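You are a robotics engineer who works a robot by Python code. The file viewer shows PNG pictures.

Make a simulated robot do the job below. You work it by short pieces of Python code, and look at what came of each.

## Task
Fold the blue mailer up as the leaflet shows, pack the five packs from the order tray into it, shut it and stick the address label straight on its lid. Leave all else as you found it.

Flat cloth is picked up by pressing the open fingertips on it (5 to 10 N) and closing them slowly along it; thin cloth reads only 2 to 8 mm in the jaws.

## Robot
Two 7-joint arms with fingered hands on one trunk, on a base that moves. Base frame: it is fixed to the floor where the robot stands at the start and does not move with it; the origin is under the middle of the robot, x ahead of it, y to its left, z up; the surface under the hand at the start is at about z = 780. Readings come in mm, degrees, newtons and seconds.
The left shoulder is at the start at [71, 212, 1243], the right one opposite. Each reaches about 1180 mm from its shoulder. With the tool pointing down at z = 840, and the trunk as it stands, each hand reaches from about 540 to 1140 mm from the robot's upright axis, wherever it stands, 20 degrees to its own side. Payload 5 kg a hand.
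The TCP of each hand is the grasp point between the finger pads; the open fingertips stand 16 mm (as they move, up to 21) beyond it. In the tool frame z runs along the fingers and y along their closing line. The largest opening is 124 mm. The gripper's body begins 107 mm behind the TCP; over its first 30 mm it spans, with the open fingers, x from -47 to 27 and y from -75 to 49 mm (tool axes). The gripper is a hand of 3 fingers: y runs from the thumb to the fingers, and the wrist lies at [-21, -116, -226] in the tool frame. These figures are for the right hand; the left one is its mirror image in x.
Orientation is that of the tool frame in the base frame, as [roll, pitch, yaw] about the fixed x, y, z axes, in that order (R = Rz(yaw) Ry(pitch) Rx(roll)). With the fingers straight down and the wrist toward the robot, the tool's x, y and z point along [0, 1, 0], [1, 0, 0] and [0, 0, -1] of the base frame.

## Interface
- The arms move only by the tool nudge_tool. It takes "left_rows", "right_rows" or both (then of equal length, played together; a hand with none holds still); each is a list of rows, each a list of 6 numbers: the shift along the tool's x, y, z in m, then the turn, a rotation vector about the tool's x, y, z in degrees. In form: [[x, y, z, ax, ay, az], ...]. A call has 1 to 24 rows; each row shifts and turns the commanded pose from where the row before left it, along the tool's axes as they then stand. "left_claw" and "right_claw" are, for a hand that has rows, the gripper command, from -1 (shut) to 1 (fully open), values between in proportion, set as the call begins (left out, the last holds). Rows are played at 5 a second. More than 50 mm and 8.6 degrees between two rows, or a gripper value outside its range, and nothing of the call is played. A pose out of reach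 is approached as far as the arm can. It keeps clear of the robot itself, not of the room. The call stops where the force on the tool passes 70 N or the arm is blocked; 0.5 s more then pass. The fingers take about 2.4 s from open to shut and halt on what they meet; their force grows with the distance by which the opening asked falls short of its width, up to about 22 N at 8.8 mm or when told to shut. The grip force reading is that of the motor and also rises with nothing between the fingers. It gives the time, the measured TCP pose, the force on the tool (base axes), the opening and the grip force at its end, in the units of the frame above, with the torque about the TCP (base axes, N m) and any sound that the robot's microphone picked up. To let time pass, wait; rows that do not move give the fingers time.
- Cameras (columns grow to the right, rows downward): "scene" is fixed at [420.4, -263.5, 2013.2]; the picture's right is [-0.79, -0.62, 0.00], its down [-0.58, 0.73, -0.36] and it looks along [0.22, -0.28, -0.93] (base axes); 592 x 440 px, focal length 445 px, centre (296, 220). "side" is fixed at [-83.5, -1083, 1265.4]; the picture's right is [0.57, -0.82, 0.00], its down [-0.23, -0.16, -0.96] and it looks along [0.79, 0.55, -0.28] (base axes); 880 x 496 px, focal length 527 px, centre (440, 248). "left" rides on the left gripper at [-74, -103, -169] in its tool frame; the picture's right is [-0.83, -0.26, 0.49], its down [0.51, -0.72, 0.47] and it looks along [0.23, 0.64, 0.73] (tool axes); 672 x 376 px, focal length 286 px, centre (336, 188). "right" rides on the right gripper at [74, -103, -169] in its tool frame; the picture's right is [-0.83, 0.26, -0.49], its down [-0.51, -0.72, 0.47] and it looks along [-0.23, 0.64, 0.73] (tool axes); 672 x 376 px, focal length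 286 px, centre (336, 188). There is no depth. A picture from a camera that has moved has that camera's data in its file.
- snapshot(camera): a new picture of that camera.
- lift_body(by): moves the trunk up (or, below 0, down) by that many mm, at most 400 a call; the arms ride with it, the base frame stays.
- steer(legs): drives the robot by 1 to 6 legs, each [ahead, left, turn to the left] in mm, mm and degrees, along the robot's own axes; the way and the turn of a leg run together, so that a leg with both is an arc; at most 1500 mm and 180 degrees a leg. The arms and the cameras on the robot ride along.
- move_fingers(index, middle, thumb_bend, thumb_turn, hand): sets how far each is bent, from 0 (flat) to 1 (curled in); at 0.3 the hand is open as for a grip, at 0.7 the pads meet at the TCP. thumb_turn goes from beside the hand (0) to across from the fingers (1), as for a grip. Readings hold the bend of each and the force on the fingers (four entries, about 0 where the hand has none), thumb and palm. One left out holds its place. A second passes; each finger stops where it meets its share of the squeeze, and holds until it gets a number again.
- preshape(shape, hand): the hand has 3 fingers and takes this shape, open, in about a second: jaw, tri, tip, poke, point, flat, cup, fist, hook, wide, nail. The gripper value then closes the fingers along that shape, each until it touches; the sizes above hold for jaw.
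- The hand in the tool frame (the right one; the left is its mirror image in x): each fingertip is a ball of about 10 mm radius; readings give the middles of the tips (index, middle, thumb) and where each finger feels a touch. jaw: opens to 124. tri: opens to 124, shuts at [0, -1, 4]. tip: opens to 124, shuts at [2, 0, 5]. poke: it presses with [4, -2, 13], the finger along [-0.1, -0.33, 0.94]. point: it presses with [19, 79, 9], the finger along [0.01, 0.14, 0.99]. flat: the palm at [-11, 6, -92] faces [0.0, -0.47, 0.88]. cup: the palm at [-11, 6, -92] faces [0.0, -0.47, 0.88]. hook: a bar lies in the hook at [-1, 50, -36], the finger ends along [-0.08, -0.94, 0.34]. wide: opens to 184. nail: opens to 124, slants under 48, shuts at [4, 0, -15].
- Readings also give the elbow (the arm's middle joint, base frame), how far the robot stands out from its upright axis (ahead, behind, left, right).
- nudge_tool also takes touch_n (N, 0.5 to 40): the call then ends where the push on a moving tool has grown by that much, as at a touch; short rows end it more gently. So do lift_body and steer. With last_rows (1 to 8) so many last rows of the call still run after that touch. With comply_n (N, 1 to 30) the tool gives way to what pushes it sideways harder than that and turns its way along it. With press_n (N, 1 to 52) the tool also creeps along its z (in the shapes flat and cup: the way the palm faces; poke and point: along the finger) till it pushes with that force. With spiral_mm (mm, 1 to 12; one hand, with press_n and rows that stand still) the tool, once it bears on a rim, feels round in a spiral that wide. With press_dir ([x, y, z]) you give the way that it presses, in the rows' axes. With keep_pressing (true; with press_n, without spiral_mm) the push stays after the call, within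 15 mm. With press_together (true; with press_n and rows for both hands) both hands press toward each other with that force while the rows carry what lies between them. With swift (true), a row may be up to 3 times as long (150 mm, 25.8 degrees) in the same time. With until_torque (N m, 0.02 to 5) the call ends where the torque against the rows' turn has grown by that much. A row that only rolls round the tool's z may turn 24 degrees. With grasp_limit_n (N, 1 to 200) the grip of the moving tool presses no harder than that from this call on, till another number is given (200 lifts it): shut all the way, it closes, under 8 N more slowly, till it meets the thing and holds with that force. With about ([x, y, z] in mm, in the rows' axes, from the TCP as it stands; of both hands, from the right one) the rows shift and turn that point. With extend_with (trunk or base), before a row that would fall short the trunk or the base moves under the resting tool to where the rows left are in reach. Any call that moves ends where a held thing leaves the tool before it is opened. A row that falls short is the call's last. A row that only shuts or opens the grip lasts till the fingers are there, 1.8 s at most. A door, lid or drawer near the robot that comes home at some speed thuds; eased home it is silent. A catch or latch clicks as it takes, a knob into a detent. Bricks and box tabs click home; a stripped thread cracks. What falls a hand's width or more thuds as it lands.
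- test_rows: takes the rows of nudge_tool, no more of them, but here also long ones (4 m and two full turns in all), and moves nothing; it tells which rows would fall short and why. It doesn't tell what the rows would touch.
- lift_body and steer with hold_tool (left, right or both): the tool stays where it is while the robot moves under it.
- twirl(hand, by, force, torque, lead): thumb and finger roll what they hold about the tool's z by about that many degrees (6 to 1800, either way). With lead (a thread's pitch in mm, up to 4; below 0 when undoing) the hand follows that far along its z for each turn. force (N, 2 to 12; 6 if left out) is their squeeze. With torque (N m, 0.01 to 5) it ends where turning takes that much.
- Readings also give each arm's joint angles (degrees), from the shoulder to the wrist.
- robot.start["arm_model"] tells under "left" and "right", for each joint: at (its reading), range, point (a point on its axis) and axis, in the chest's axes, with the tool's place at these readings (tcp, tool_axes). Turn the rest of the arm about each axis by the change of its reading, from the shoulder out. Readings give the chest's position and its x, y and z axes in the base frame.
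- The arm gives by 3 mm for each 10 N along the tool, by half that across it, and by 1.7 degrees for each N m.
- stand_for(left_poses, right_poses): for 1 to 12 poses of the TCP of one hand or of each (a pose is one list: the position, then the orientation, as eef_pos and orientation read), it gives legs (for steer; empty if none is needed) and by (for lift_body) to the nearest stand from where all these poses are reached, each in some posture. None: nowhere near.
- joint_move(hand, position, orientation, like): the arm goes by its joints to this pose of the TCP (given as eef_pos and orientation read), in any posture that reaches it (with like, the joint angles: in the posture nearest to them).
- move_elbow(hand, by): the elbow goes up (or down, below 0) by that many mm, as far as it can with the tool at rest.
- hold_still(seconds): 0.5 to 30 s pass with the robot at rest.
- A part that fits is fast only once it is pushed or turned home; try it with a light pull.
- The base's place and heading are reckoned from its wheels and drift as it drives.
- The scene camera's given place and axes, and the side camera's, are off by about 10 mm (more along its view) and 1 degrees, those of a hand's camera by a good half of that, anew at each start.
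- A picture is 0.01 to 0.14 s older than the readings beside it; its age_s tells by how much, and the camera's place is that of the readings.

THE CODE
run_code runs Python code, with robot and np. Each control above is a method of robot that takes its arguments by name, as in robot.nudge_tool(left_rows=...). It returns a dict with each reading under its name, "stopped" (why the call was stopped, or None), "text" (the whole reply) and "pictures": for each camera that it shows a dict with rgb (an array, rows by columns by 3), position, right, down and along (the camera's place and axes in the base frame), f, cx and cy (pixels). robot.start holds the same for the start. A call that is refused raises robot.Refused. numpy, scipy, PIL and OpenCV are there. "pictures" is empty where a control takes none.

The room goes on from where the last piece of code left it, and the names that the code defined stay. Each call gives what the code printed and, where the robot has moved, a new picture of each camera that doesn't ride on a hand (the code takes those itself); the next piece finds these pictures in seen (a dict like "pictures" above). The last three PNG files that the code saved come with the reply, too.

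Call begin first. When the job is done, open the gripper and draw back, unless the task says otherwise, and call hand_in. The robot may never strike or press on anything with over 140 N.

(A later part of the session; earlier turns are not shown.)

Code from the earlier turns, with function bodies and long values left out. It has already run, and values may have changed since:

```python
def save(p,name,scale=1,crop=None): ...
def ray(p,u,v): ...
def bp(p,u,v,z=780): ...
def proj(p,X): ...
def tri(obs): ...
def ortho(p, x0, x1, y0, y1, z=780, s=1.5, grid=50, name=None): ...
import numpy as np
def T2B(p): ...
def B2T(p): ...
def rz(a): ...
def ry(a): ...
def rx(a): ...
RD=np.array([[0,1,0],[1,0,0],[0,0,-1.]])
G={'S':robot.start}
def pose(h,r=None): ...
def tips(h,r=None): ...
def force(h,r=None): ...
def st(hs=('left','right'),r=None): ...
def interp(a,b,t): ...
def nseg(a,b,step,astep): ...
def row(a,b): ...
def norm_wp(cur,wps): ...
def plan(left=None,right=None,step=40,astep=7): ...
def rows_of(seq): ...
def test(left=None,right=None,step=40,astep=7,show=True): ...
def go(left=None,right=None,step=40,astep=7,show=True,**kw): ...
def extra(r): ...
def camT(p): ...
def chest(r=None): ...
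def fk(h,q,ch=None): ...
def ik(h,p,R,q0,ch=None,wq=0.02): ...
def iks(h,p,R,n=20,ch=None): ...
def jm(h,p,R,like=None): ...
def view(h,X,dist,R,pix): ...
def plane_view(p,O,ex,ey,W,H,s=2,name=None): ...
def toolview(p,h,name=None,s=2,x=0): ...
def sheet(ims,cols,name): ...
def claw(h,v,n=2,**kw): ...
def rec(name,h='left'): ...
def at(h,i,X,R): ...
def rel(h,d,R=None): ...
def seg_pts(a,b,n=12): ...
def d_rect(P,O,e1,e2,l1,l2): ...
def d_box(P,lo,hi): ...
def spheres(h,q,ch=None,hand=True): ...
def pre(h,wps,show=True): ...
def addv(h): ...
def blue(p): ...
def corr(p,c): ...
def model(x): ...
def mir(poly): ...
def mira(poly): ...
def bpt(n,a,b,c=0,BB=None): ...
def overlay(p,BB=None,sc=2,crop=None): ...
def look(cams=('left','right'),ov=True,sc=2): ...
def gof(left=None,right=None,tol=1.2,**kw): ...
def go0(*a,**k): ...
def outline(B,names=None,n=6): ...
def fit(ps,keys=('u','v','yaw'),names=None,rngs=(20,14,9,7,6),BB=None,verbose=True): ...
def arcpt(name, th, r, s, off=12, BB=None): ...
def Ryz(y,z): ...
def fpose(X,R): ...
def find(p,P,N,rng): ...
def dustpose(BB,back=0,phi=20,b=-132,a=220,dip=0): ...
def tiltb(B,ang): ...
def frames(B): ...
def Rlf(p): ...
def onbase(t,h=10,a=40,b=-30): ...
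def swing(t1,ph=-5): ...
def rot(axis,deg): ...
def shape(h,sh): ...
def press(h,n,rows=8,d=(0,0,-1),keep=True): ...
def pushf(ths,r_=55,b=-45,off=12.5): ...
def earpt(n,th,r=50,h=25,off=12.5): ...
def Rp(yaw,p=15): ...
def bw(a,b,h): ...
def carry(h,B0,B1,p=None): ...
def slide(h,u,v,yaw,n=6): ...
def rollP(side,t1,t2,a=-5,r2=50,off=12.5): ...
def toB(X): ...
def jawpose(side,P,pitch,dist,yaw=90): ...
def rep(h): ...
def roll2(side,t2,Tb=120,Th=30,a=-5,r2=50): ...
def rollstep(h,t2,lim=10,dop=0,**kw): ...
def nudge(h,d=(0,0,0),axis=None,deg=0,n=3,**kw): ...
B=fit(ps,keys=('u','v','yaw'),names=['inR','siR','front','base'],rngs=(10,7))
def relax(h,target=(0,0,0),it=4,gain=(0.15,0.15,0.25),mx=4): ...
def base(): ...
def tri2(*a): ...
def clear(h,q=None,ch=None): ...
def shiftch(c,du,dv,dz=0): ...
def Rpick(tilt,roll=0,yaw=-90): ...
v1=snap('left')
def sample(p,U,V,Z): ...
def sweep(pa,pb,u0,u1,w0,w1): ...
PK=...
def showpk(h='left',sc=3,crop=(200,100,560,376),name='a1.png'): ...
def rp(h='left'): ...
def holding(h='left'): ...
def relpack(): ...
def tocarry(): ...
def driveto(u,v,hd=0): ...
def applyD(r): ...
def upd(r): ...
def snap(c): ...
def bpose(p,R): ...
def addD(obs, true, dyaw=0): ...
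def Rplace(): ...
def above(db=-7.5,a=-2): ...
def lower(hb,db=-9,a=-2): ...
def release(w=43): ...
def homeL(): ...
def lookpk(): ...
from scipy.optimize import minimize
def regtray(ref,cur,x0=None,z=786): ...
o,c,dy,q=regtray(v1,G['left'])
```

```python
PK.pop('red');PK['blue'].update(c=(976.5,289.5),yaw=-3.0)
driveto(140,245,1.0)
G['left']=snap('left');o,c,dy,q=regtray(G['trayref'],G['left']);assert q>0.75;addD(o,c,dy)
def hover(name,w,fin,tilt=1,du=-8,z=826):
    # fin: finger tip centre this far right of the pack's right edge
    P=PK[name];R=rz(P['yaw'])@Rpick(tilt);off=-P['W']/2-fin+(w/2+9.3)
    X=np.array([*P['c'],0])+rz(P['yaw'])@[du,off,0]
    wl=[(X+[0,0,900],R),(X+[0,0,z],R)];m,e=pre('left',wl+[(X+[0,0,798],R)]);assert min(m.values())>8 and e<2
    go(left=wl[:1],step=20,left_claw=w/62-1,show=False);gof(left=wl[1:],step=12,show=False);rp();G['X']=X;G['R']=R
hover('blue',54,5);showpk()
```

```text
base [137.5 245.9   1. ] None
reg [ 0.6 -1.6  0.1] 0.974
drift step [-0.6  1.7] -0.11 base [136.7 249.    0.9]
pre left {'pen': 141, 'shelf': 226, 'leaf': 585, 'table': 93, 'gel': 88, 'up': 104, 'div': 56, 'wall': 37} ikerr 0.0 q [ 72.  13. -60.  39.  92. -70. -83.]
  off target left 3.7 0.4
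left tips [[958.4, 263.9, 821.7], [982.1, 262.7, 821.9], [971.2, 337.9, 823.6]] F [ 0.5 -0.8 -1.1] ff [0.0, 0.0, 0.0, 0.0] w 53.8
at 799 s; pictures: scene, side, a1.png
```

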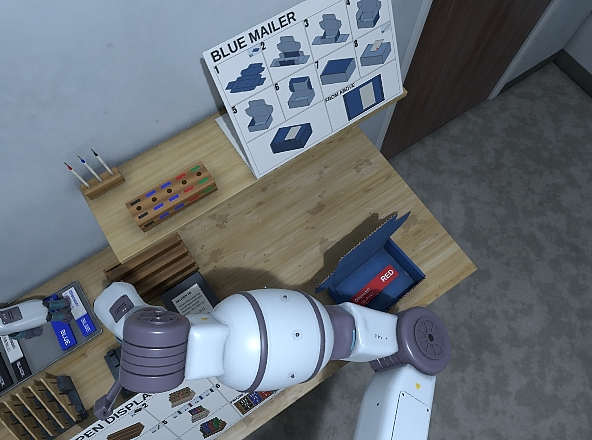

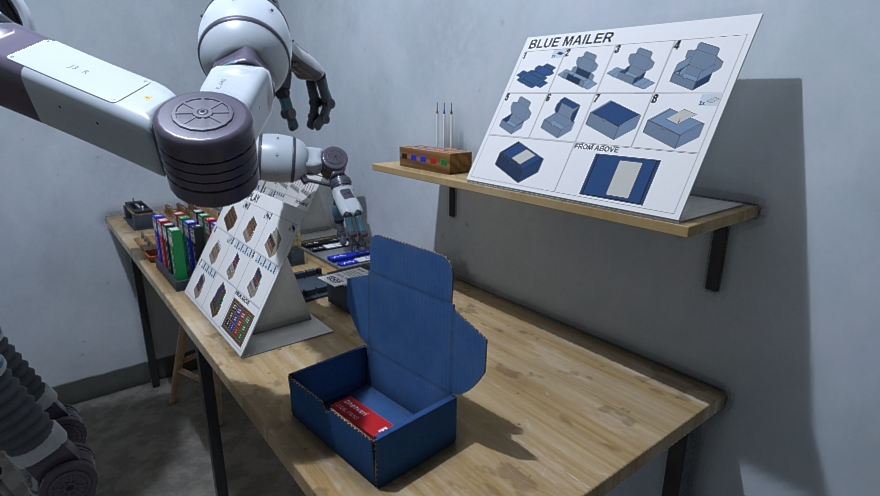

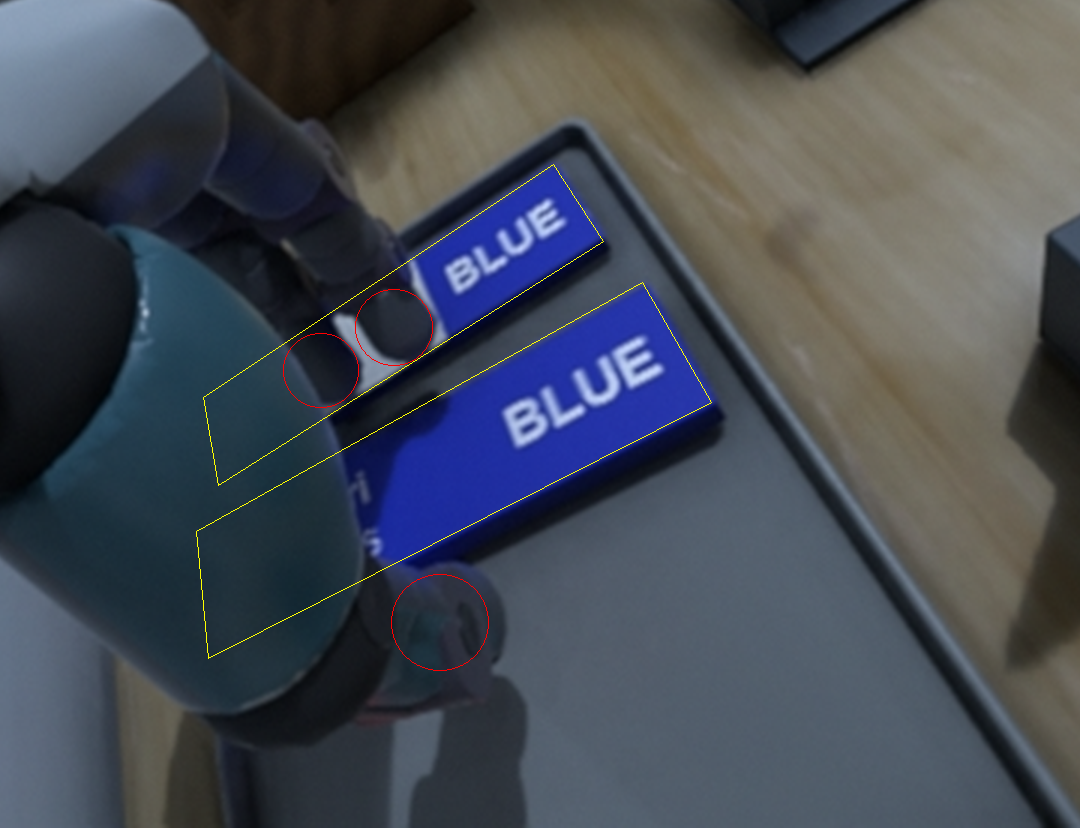

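```python
X,R=G['X'],G['R']
go(left=[(X+[0,0,809],R)],step=5,show=False)
go(left=[(X+[0,2,806],R),(X+[0,18,803],R)],step=2,touch_n=4,show=False);rp();showpk(name='a2.png')
go(left=[(X+[0,18,796],R)],step=1.5,touch_n=2.5,show=False);rp()
r=claw('left',-1,n=5,grasp_limit_n=10);extra(r);rp();print(G['S'].get('left_touch'))
G['Rg']=pose('left')[1];showpk()
```

```text
left tips [[958.9, 282.6, 798.6], [982.6, 281.2, 799.6], [972.0, 356.5, 800.5]] F [-0.4 -1.3 -0.2] ff [0.0, 0.1, 0.0, 0.1] w 53.7
   >> stopped in row 5 (left hand): the force on the tool changed by as much as was asked; the commanded pose now lies on the row's line, as far along as the tool got
STOPPED: stopped in row 5 (left hand): the force on the tool changed by as much as was asked; the commanded pose now lies on the row's line, as far along as the tool got
left tips [[958.2, 285.2, 796.4], [982.4, 283.0, 797.1], [971.8, 358.2, 798.5]] F [-0.6  0.   1.3] ff [1.7, 0.1, 0.0, 0.1] w 53.5
left tips [[958.0, 297.3, 796.3], [984.6, 295.3, 796.5], [970.2, 349.9, 797.5]] F [ 0.5 -0.3  2.5] ff [7.7, 3.3, 9.6, 0.0] w 32.1
[[-8.7, 18.0, 7.4], [16.4, 16.6, 5.9], [-0.2, -21.1, 4.6]]
at 808 s; pictures: scene, side, a2.png, a1.png
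```

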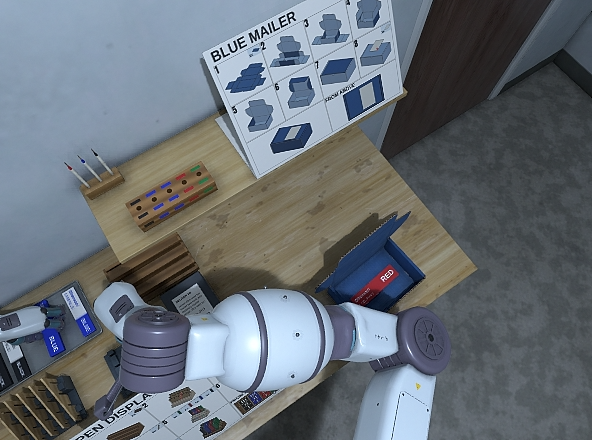

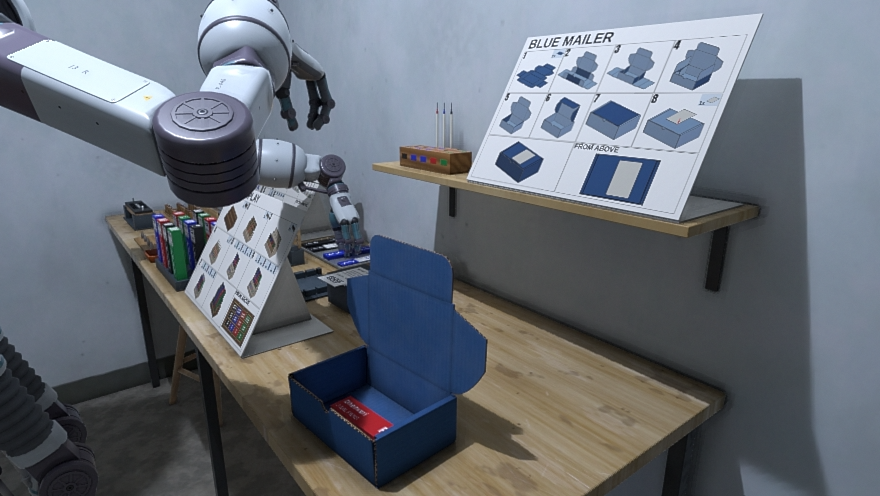

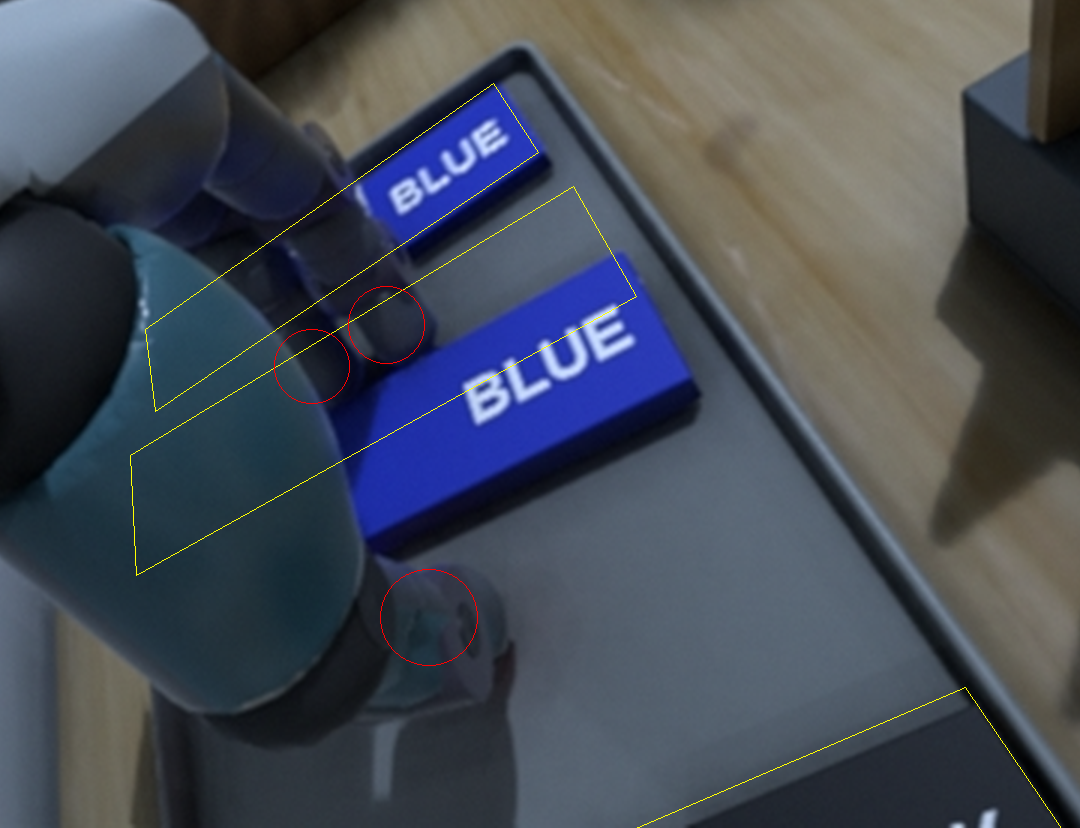

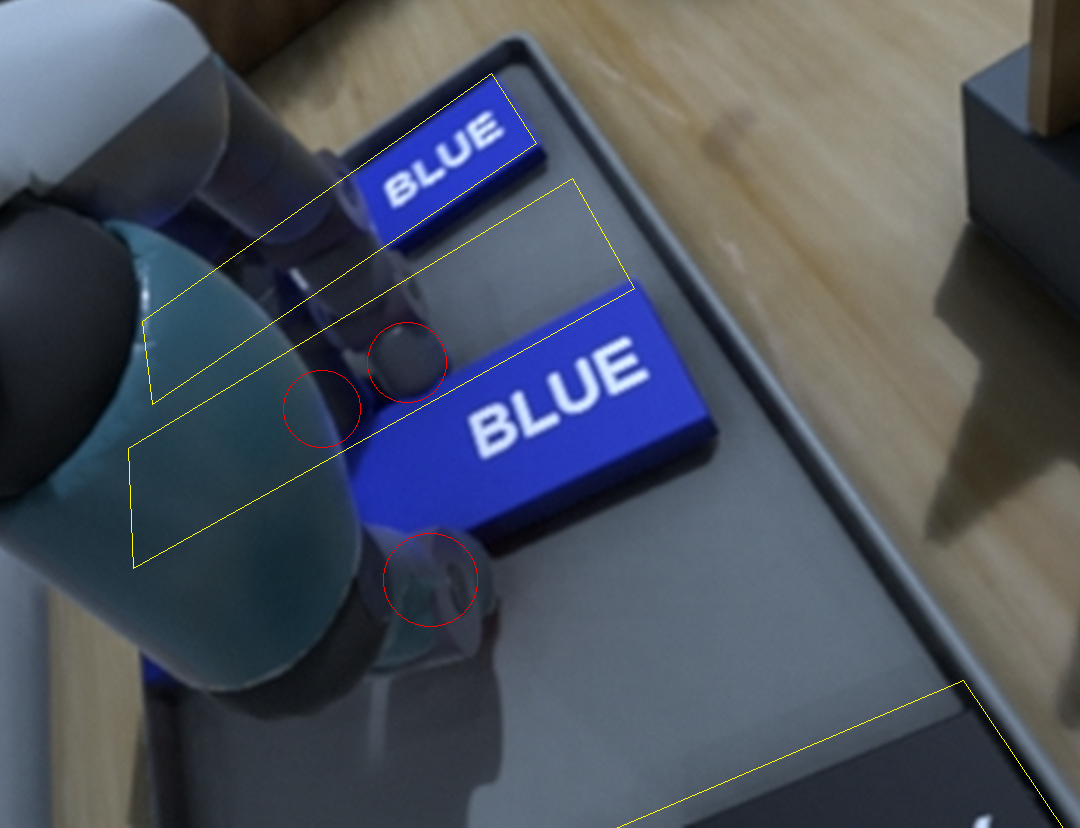

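```python
def cr(x,y): return (x/3+200,y/3+100)
a1=bp(G['left'],*cr(708,412),794);a2=bp(G['left'],*cr(470,522),794);a0=bp(G['left'],*cr(640,280),794)
G['pyaw']=np.degrees(np.arctan2(a2[1]-a1[1],a2[0]-a1[0]));print(G['pyaw'],a0,a1,pose('left')[0])
G['dx']=(a0[0]+a1[0])/2+153/2-pose('left')[0][0];print(G['dx'])
nudge('left',(0,0,24),n=4);assert holding()
tocarry();assert holding()
def atbox():
    driveto(-100,-540)
    ps=[snap('left'),snap('right')];G['wood']=True
    Bh=fit(ps,BB=B,rngs=(40,30,20,14,9,7,6));addD((Bh['u'],Bh['v']),(B['u'],B['v']),B['yaw']-Bh['yaw'])
atbox();look(('left','right'))
```

```text
-5.255444227256637 [899.  311.4 794. ] [902.3 346.6 794. ] [969.  320.8 801.6]
8.119301067156016
pre left {'pen': 170, 'shelf': 248, 'leaf': 605, 'table': 149, 'gel': 82, 'up': 126, 'div': 102, 'wall': 38} ikerr 0.0 q [ 77.  53. -49. 131.  55. -98.  58.]
L p [ 721.4  441.  1189.8] y [1.0, -0.05, -0.01] z [-0.01, 0.02, -1.0] F [-0.6  0.5 -0.4] w 31.8 g 9.7 ff [6.1, 2.9, 0.0, 0.0, 8.9, 0.1] elb [ 438.  838. 1245.] q [79, 55, -52, 131, 57, -96, 59]
holding True
base [-101.9 -549.5    0.1] None
fit {'u': 569.9, 'v': -471.6, 'yaw': 4.3} [55, 68] 0.32
drift step [12.1 10.6] -0.34 base [ -90.3 -534.9   -0.2]
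at 823 s; pictures: scene, side, left.png, right.png
```

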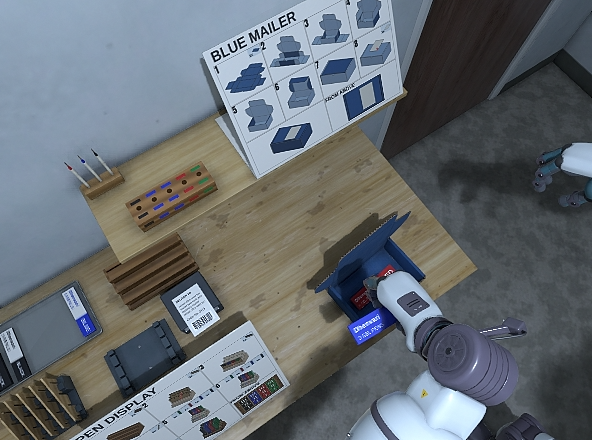

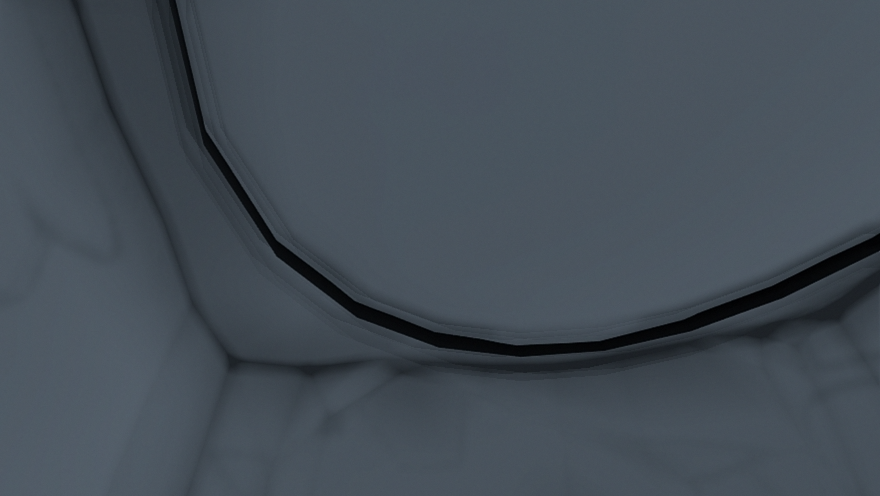

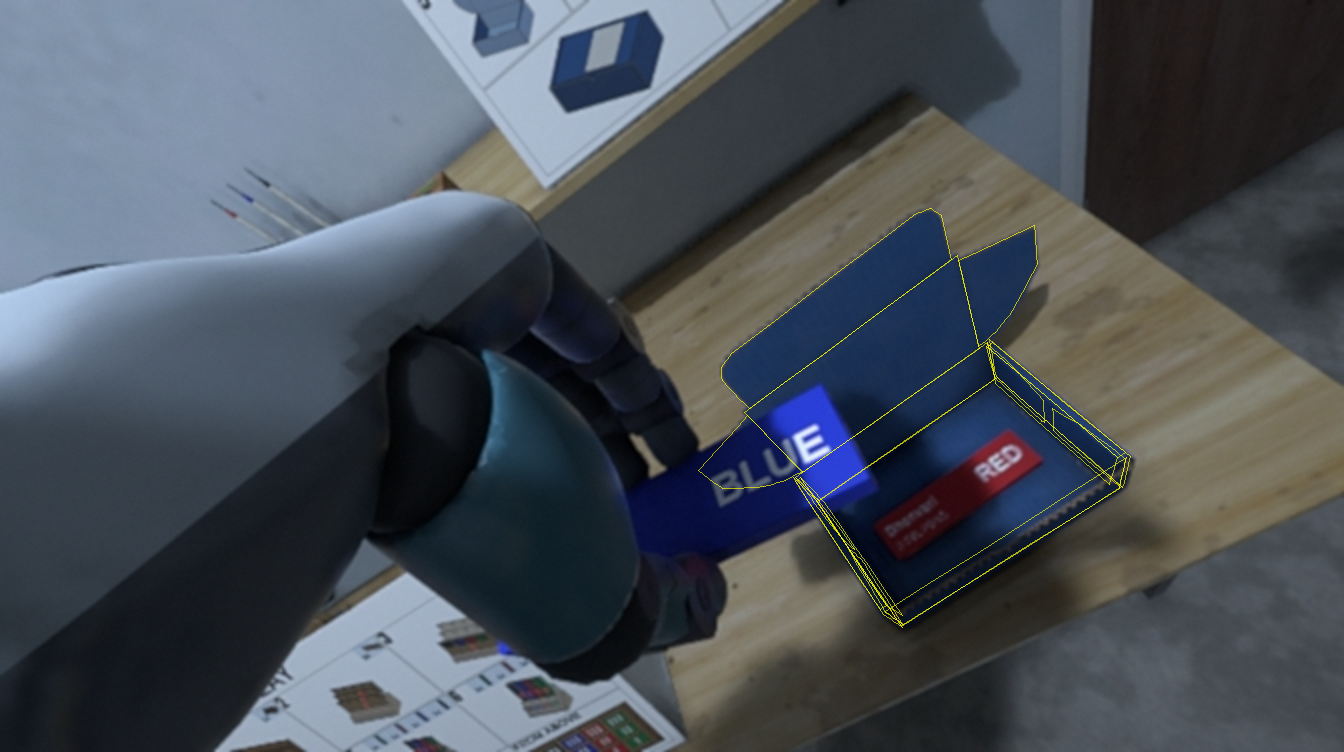

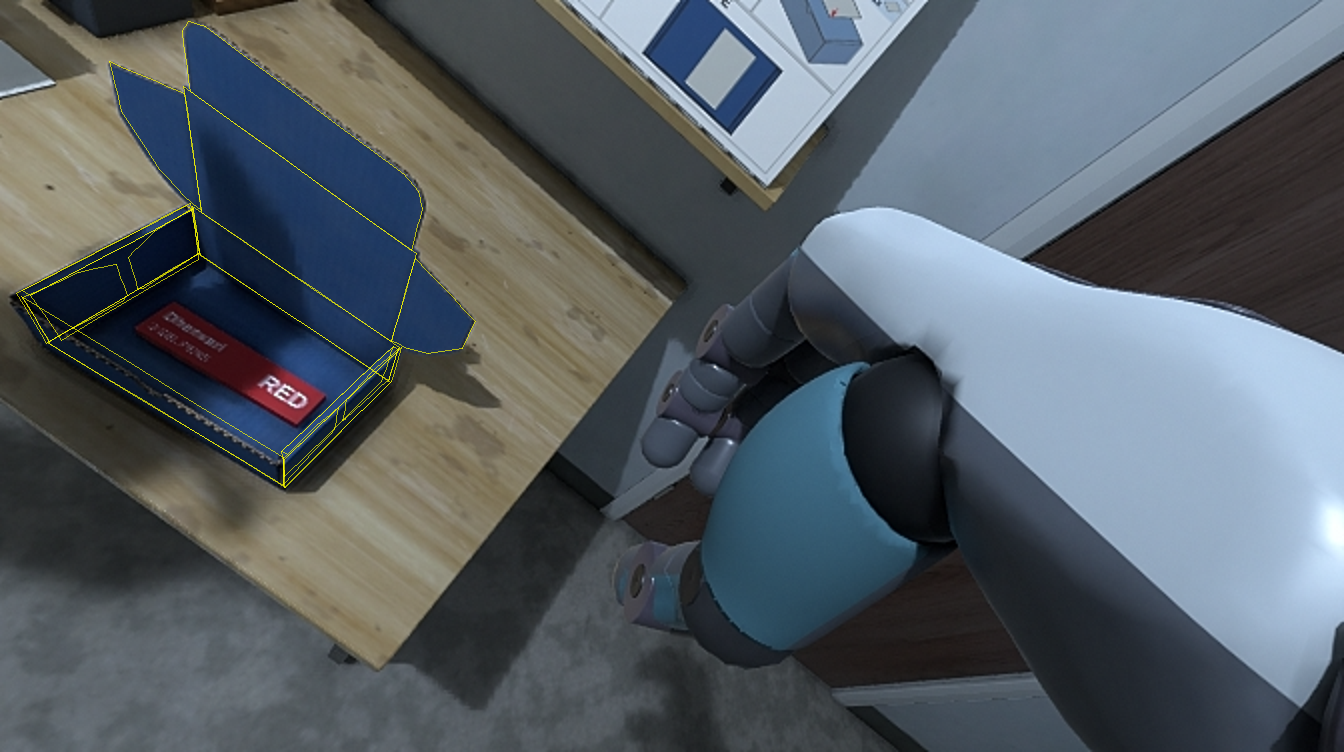

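```python
for cam,pts in (('right',[(172,302),(326,397),(301,424),(135,328)]),('left',[(875,522),(1008,428),(1042,461),(900,560)])):
    print([toB(bp(G[cam],x/2,y/2,794)).tolist() for x,y in pts])
above(db=-10,a=-3);lower(13,db=-10,a=-3);look(('left','right'),ov=False)
```

```text
[[10.252342089964488, 75.33014880861512, 12.0], [13.91003168992695, -77.63513769658529, 12.0], [-19.85300008901356, -80.19448349954666, 12.0], [-26.3543708341772, 73.37018029717362, 12.0]]
[[14.452238359160436, 71.6958500863728, 12.0], [18.019721232494433, -76.67078263834058, 12.0], [-21.899987176673434, -75.98545096542118, 12.0], [-26.16635589420179, 73.84754595312711, 12.0]]
pre left {'pen': 233, 'shelf': 275, 'leaf': 284, 'table': 187, 'gel': 885, 'up': 398, 'div': 537, 'wall': 482} ikerr 0.0 q [ 65.  36. -72. 109.  24. -84.  74.]
L p [ 578.6 -470.8  891.5] y [0.99, 0.12, 0.0] z [-0.0, 0.02, -1.0] F [-0.4  0.8 -0.4] w 31.4 g 9.7 ff [6.0, 3.1, 0.1, 0.1, 8.7, 0.0] elb [ 264.  -70. 1109.] q [65, 36, -72, 109, 23, -84, 74]
[-3.1 -9.8 48.8] None
   >> stopped in row 10 (left hand): the force on the tool changed by as much as was asked; the commanded pose now lies on the row's line, as far along as the tool got
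STOPPED: stopped in row 10 (left hand): the force on the tool changed by as much as was asked; the commanded pose now lies on the row's line, as far along as the tool got
[ -2.6 -10.1  28.8] stopped in row 10 (left hand): the force on the tool changed by as much as was asked; the commanded pose now lies on the row's line, as far along as the tool got
left tips [[604.3, -476.5, 805.3], [601.3, -453.0, 806.4], [551.5, -475.3, 807.9]] F [-0.9  0.6  2.3] ff [6.2, 3.2, 9.7, 0.1] w 32.2
at 834 s; pictures: scene, side, left.png, right.png
```

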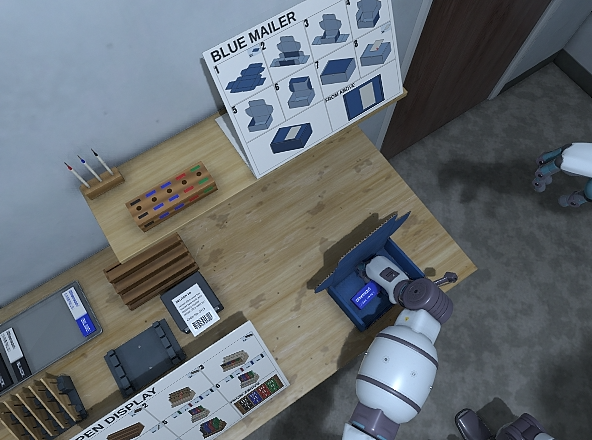

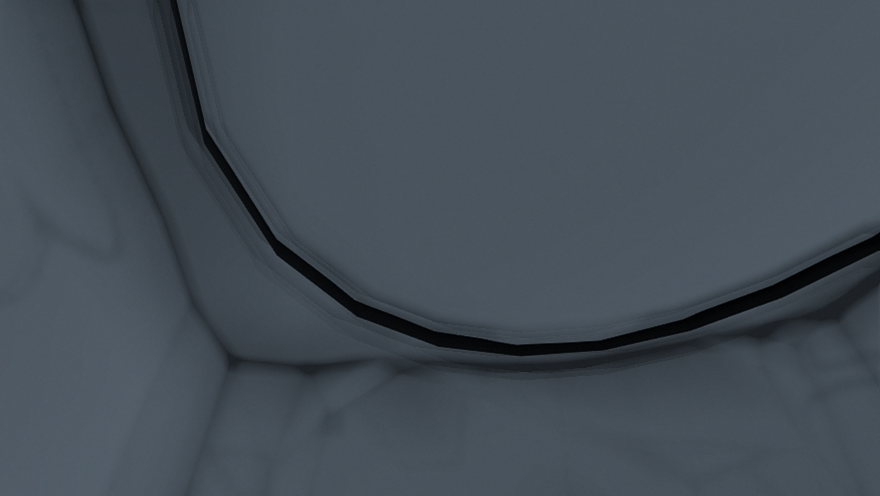

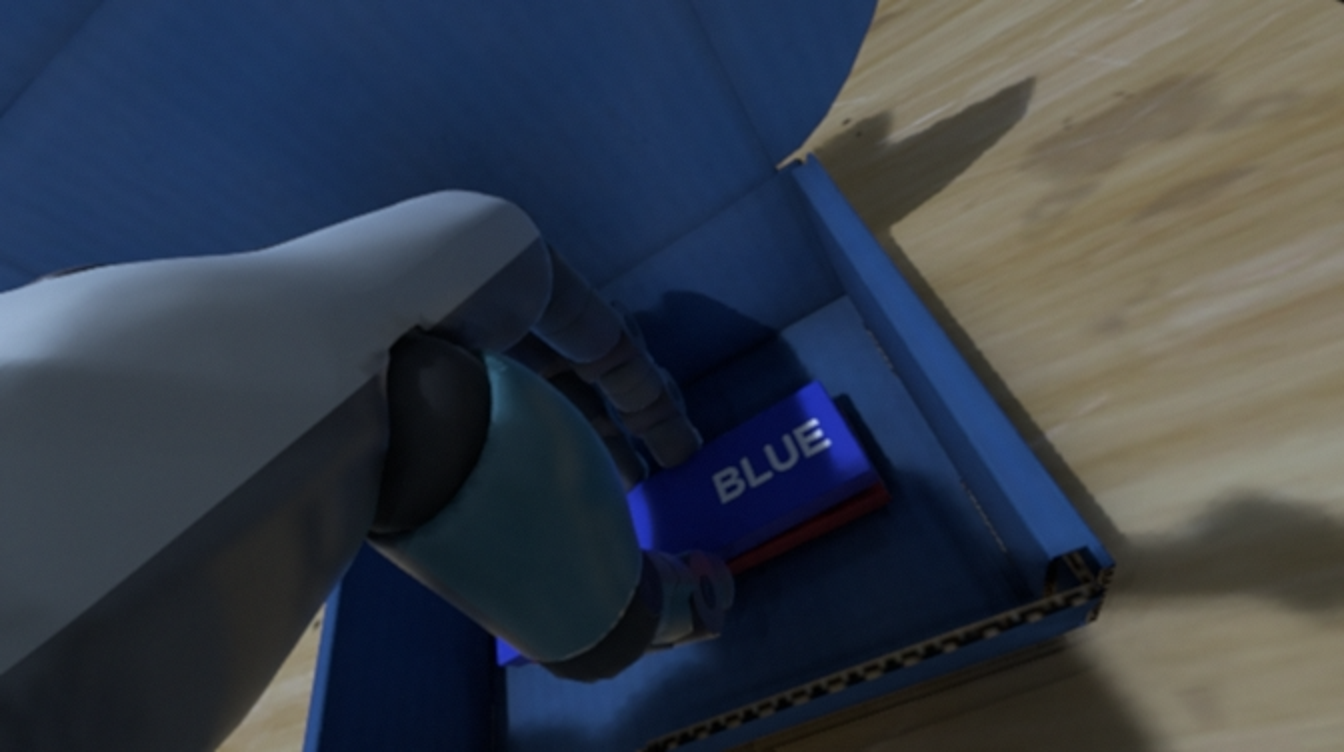

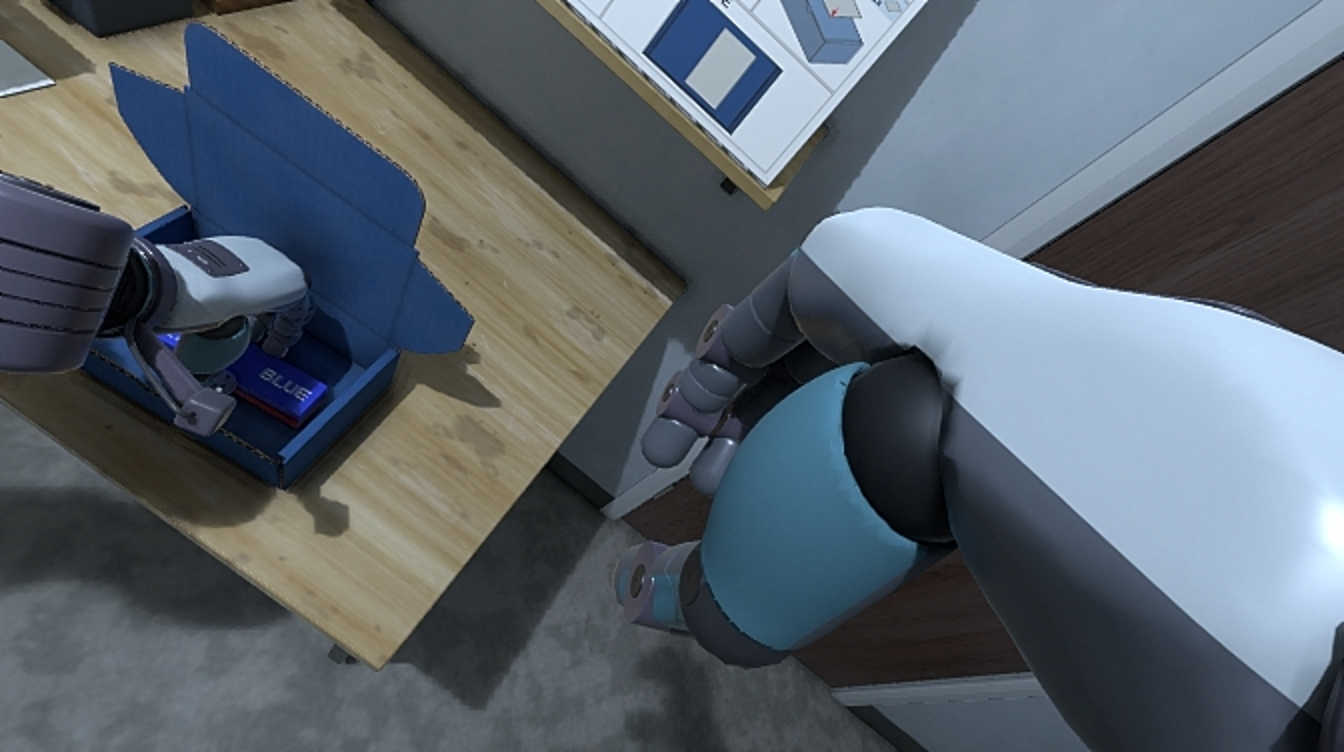

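```python
release();homeL();PK.pop('blue')
def attray():
    driveto(140,250,0);print(min(clear('left').values()),min(clear('right').values()))
    lookpk();o,c,dy,q=regtray(G['trayref'],G['left']);assert q>0.75;addD(o,c,dy)
    if base()[0]<128:
        driveto(142,base()[1],base()[2]);G['left']=snap('left');o,c,dy,q=regtray(G['trayref'],G['left']);assert q>0.75;addD(o,c,dy)
    showpk(crop=(200,60,600,376))
attray()
```

```text
left tips [[611.7, -475.8, 805.5], [609.3, -451.7, 806.2], [546.3, -474.7, 806.8]] F [0.4 0.  0. ] ff [0.0, 0.3, 0.1, 0.1] w 43.0
pre left {'pen': 288, 'shelf': 320, 'leaf': 328, 'table': 335, 'gel': 886, 'up': 392, 'div': 537, 'wall': 528} ikerr 0.0 q [ 79.  55. -53. 131.  55. -97.  63.]
base [140.4 241.   -0.3] None
250 215
pre left {'pen': 216, 'shelf': 334, 'leaf': 690, 'table': 273, 'gel': 136, 'up': 177, 'div': 166, 'wall': 115} ikerr 0.0 q [ 73.  39. -57.  77.  93. -69. -67.]
reg [17.2 -3.1 -0.8] 0.984
drift step [-17.2   3.1] 0.85 base [124.6 232.5   0.5]
base [141.1 234.    0.4] None
reg [-0.4 -1.4 -0.1] 0.973
drift step [0.4 1.4] 0.07 base [141.6 234.5   0.5]
at 855 s; pictures: scene, side, o1.png, a1.png
```

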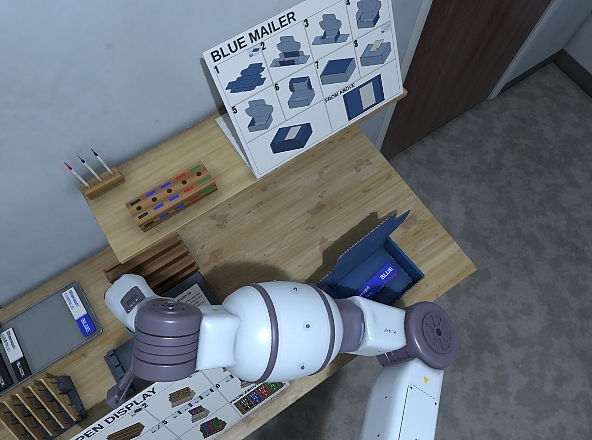

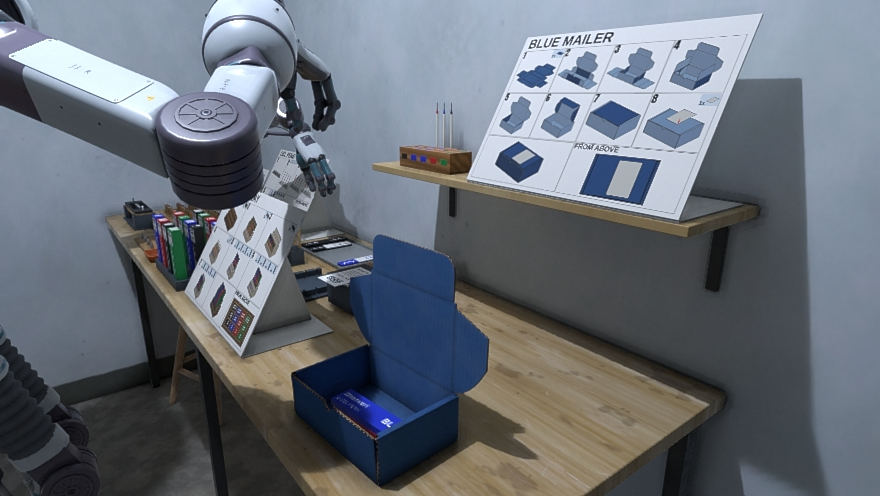

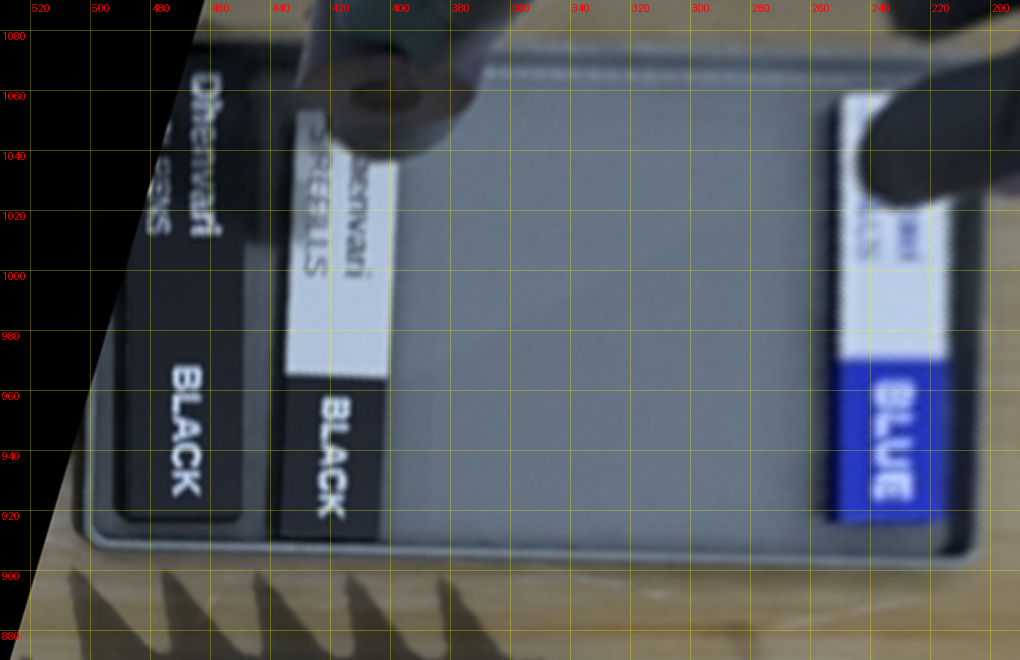

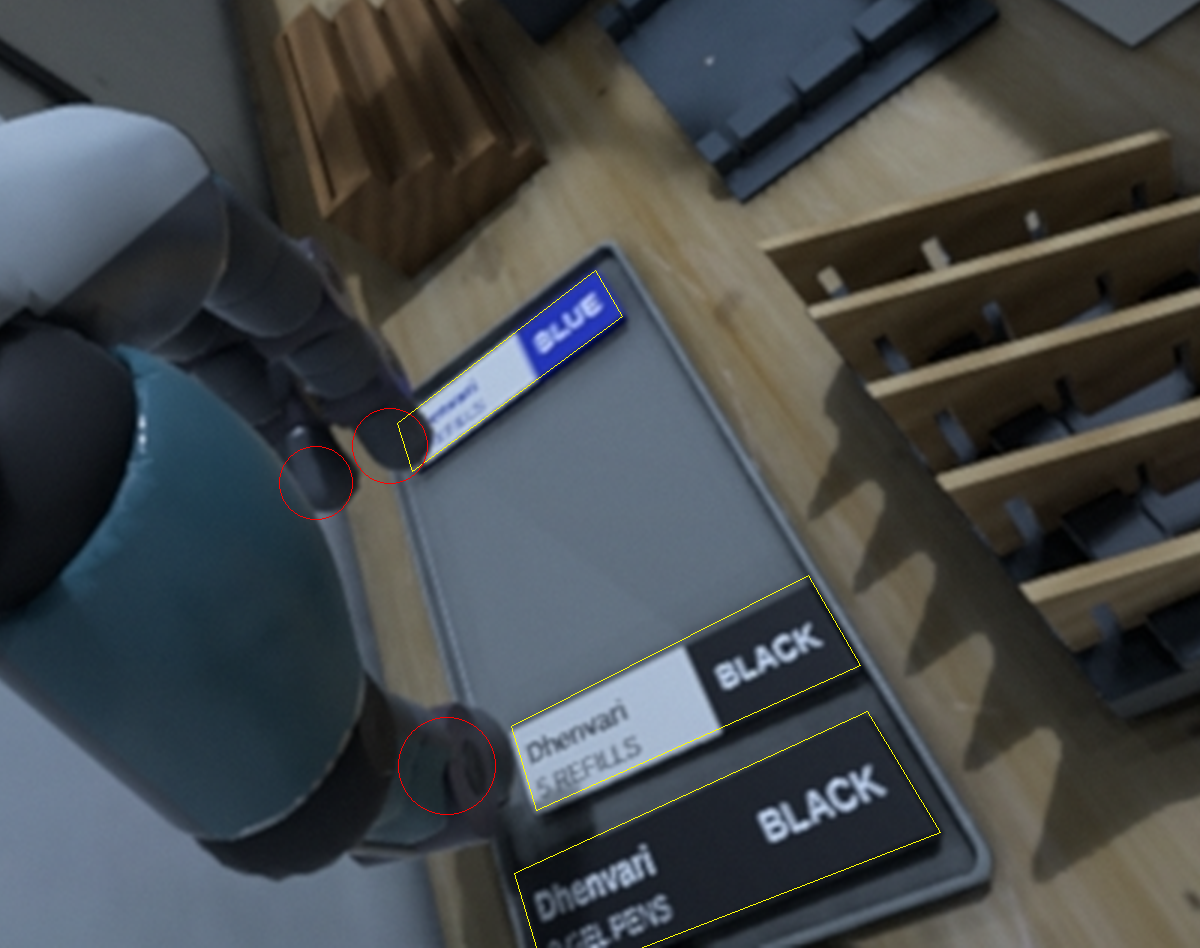

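```python
def hoverT(name,w,th,tilt,roll,du=0,z=826):
    P=PK[name];R=rz(P['yaw'])@rx(-roll)@Rpick(tilt)
    T=np.array([*P['c'],0])+rz(P['yaw'])@[du,P['W']/2+th,0]
    X=T-R@[0,-(w/2+11),3.3]
    wl=[(X+[0,0,900],R),(X+[0,0,z],R)];m,e=pre('left',wl+[(X+[0,0,795],R)]);assert min(m.values())>12 and e<2
    go(left=wl[:1],step=20,left_claw=w/62-1,show=False);gof(left=wl[1:],step=12,show=False);rp();G['X']=X;G['R']=R
hoverT('wk',62,4,8,3,z=818);showpk()
```

```text
pre left {'pen': 216, 'shelf': 326, 'leaf': 684, 'table': 94, 'gel': 15, 'up': 74, 'div': 34, 'wall': 74} ikerr 0.0 q [ 68.  27. -60.  52.  98. -65. -87.]
  off target left 3.9 0.3
left tips [[953.4, 360.9, 820.9], [977.0, 358.8, 824.5], [964.1, 441.8, 818.9]] F [-0.5 -1.2 -0.4] ff [0.0, 0.1, 0.0, 0.0] w 61.3
at 860 s; pictures: scene, side, a1.png
```

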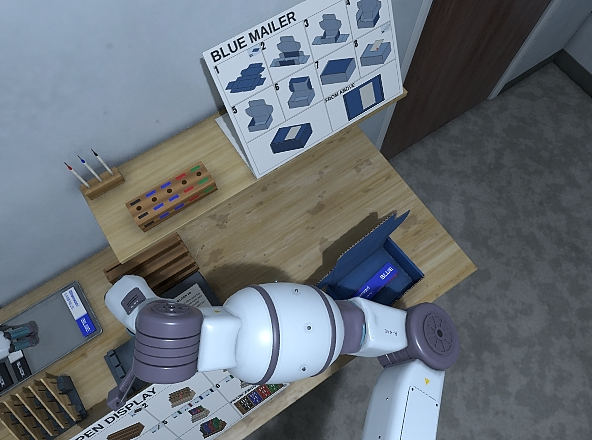

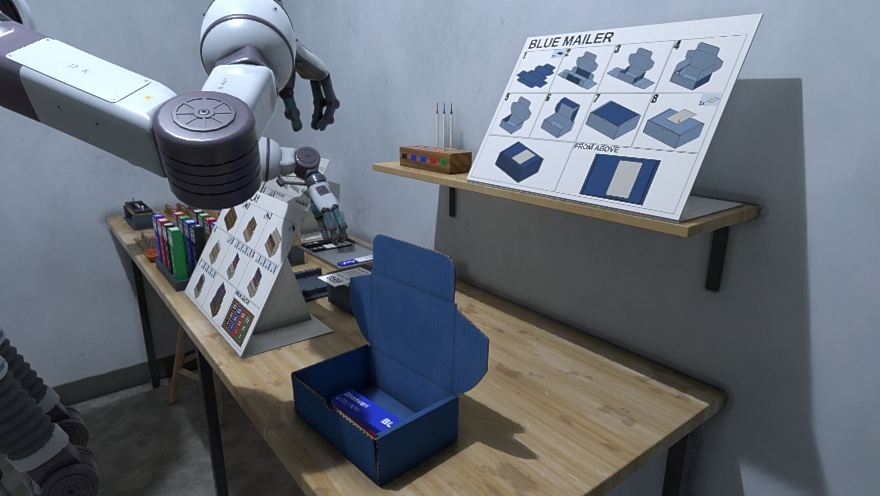

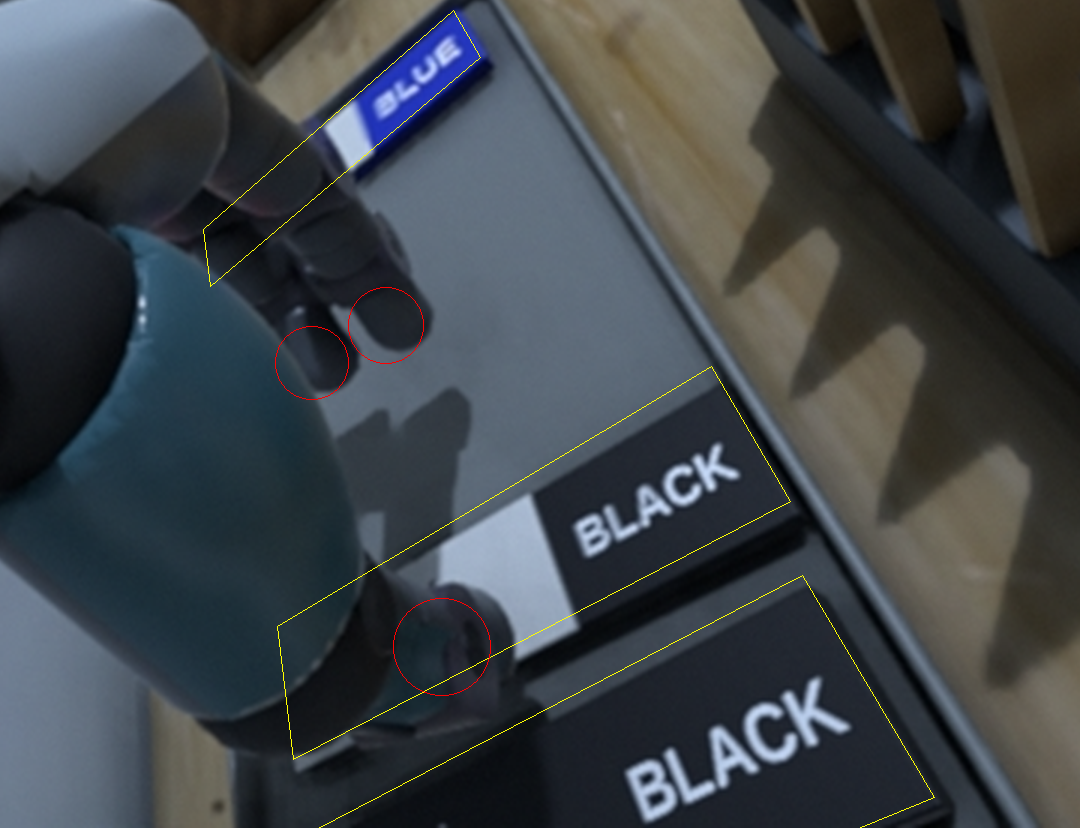

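```python
X,R=G['X']+[0,4,0],G['R']
go(left=[(X+[0,0,810],R)],step=4,show=False)
go(left=[(X+[0,0,796],R)],step=1.5,touch_n=2,show=False);rp()
def sweepv(dv,N=2.5,n=12):
    R=pose('left')[1]
    r=upd(robot.nudge_tool(left_rows=[list(map(float,R.T@np.array([0,dv/n/1000,0])))+[0,0,0]]*n,press_n=N,press_dir=[float(x) for x in R.T@np.array([0,0,-1.])]));extra(r);rp()
sweepv(-18,n=9);showpk()
```

```text
>> stopped in row 9 (left hand): the force on the tool changed by as much as was asked; the commanded pose now lies on the row's line, as far along as the tool got
STOPPED: stopped in row 9 (left hand): the force on the tool changed by as much as was asked; the commanded pose now lies on the row's line, as far along as the tool got
left tips [[952.8, 364.9, 801.9], [976.5, 362.8, 805.4], [963.2, 445.8, 800.4]] F [-1.4 -0.   0.7] ff [0.0, 0.0, 1.0, 0.1] w 61.6
left tips [[952.0, 345.3, 799.5], [975.7, 343.3, 803.0], [962.3, 426.3, 798.3]] F [0.4 0.7 3.9] ff [0.1, 0.1, 3.4, 0.1] w 61.9
at 867 s; pictures: scene, side, a1.png
```

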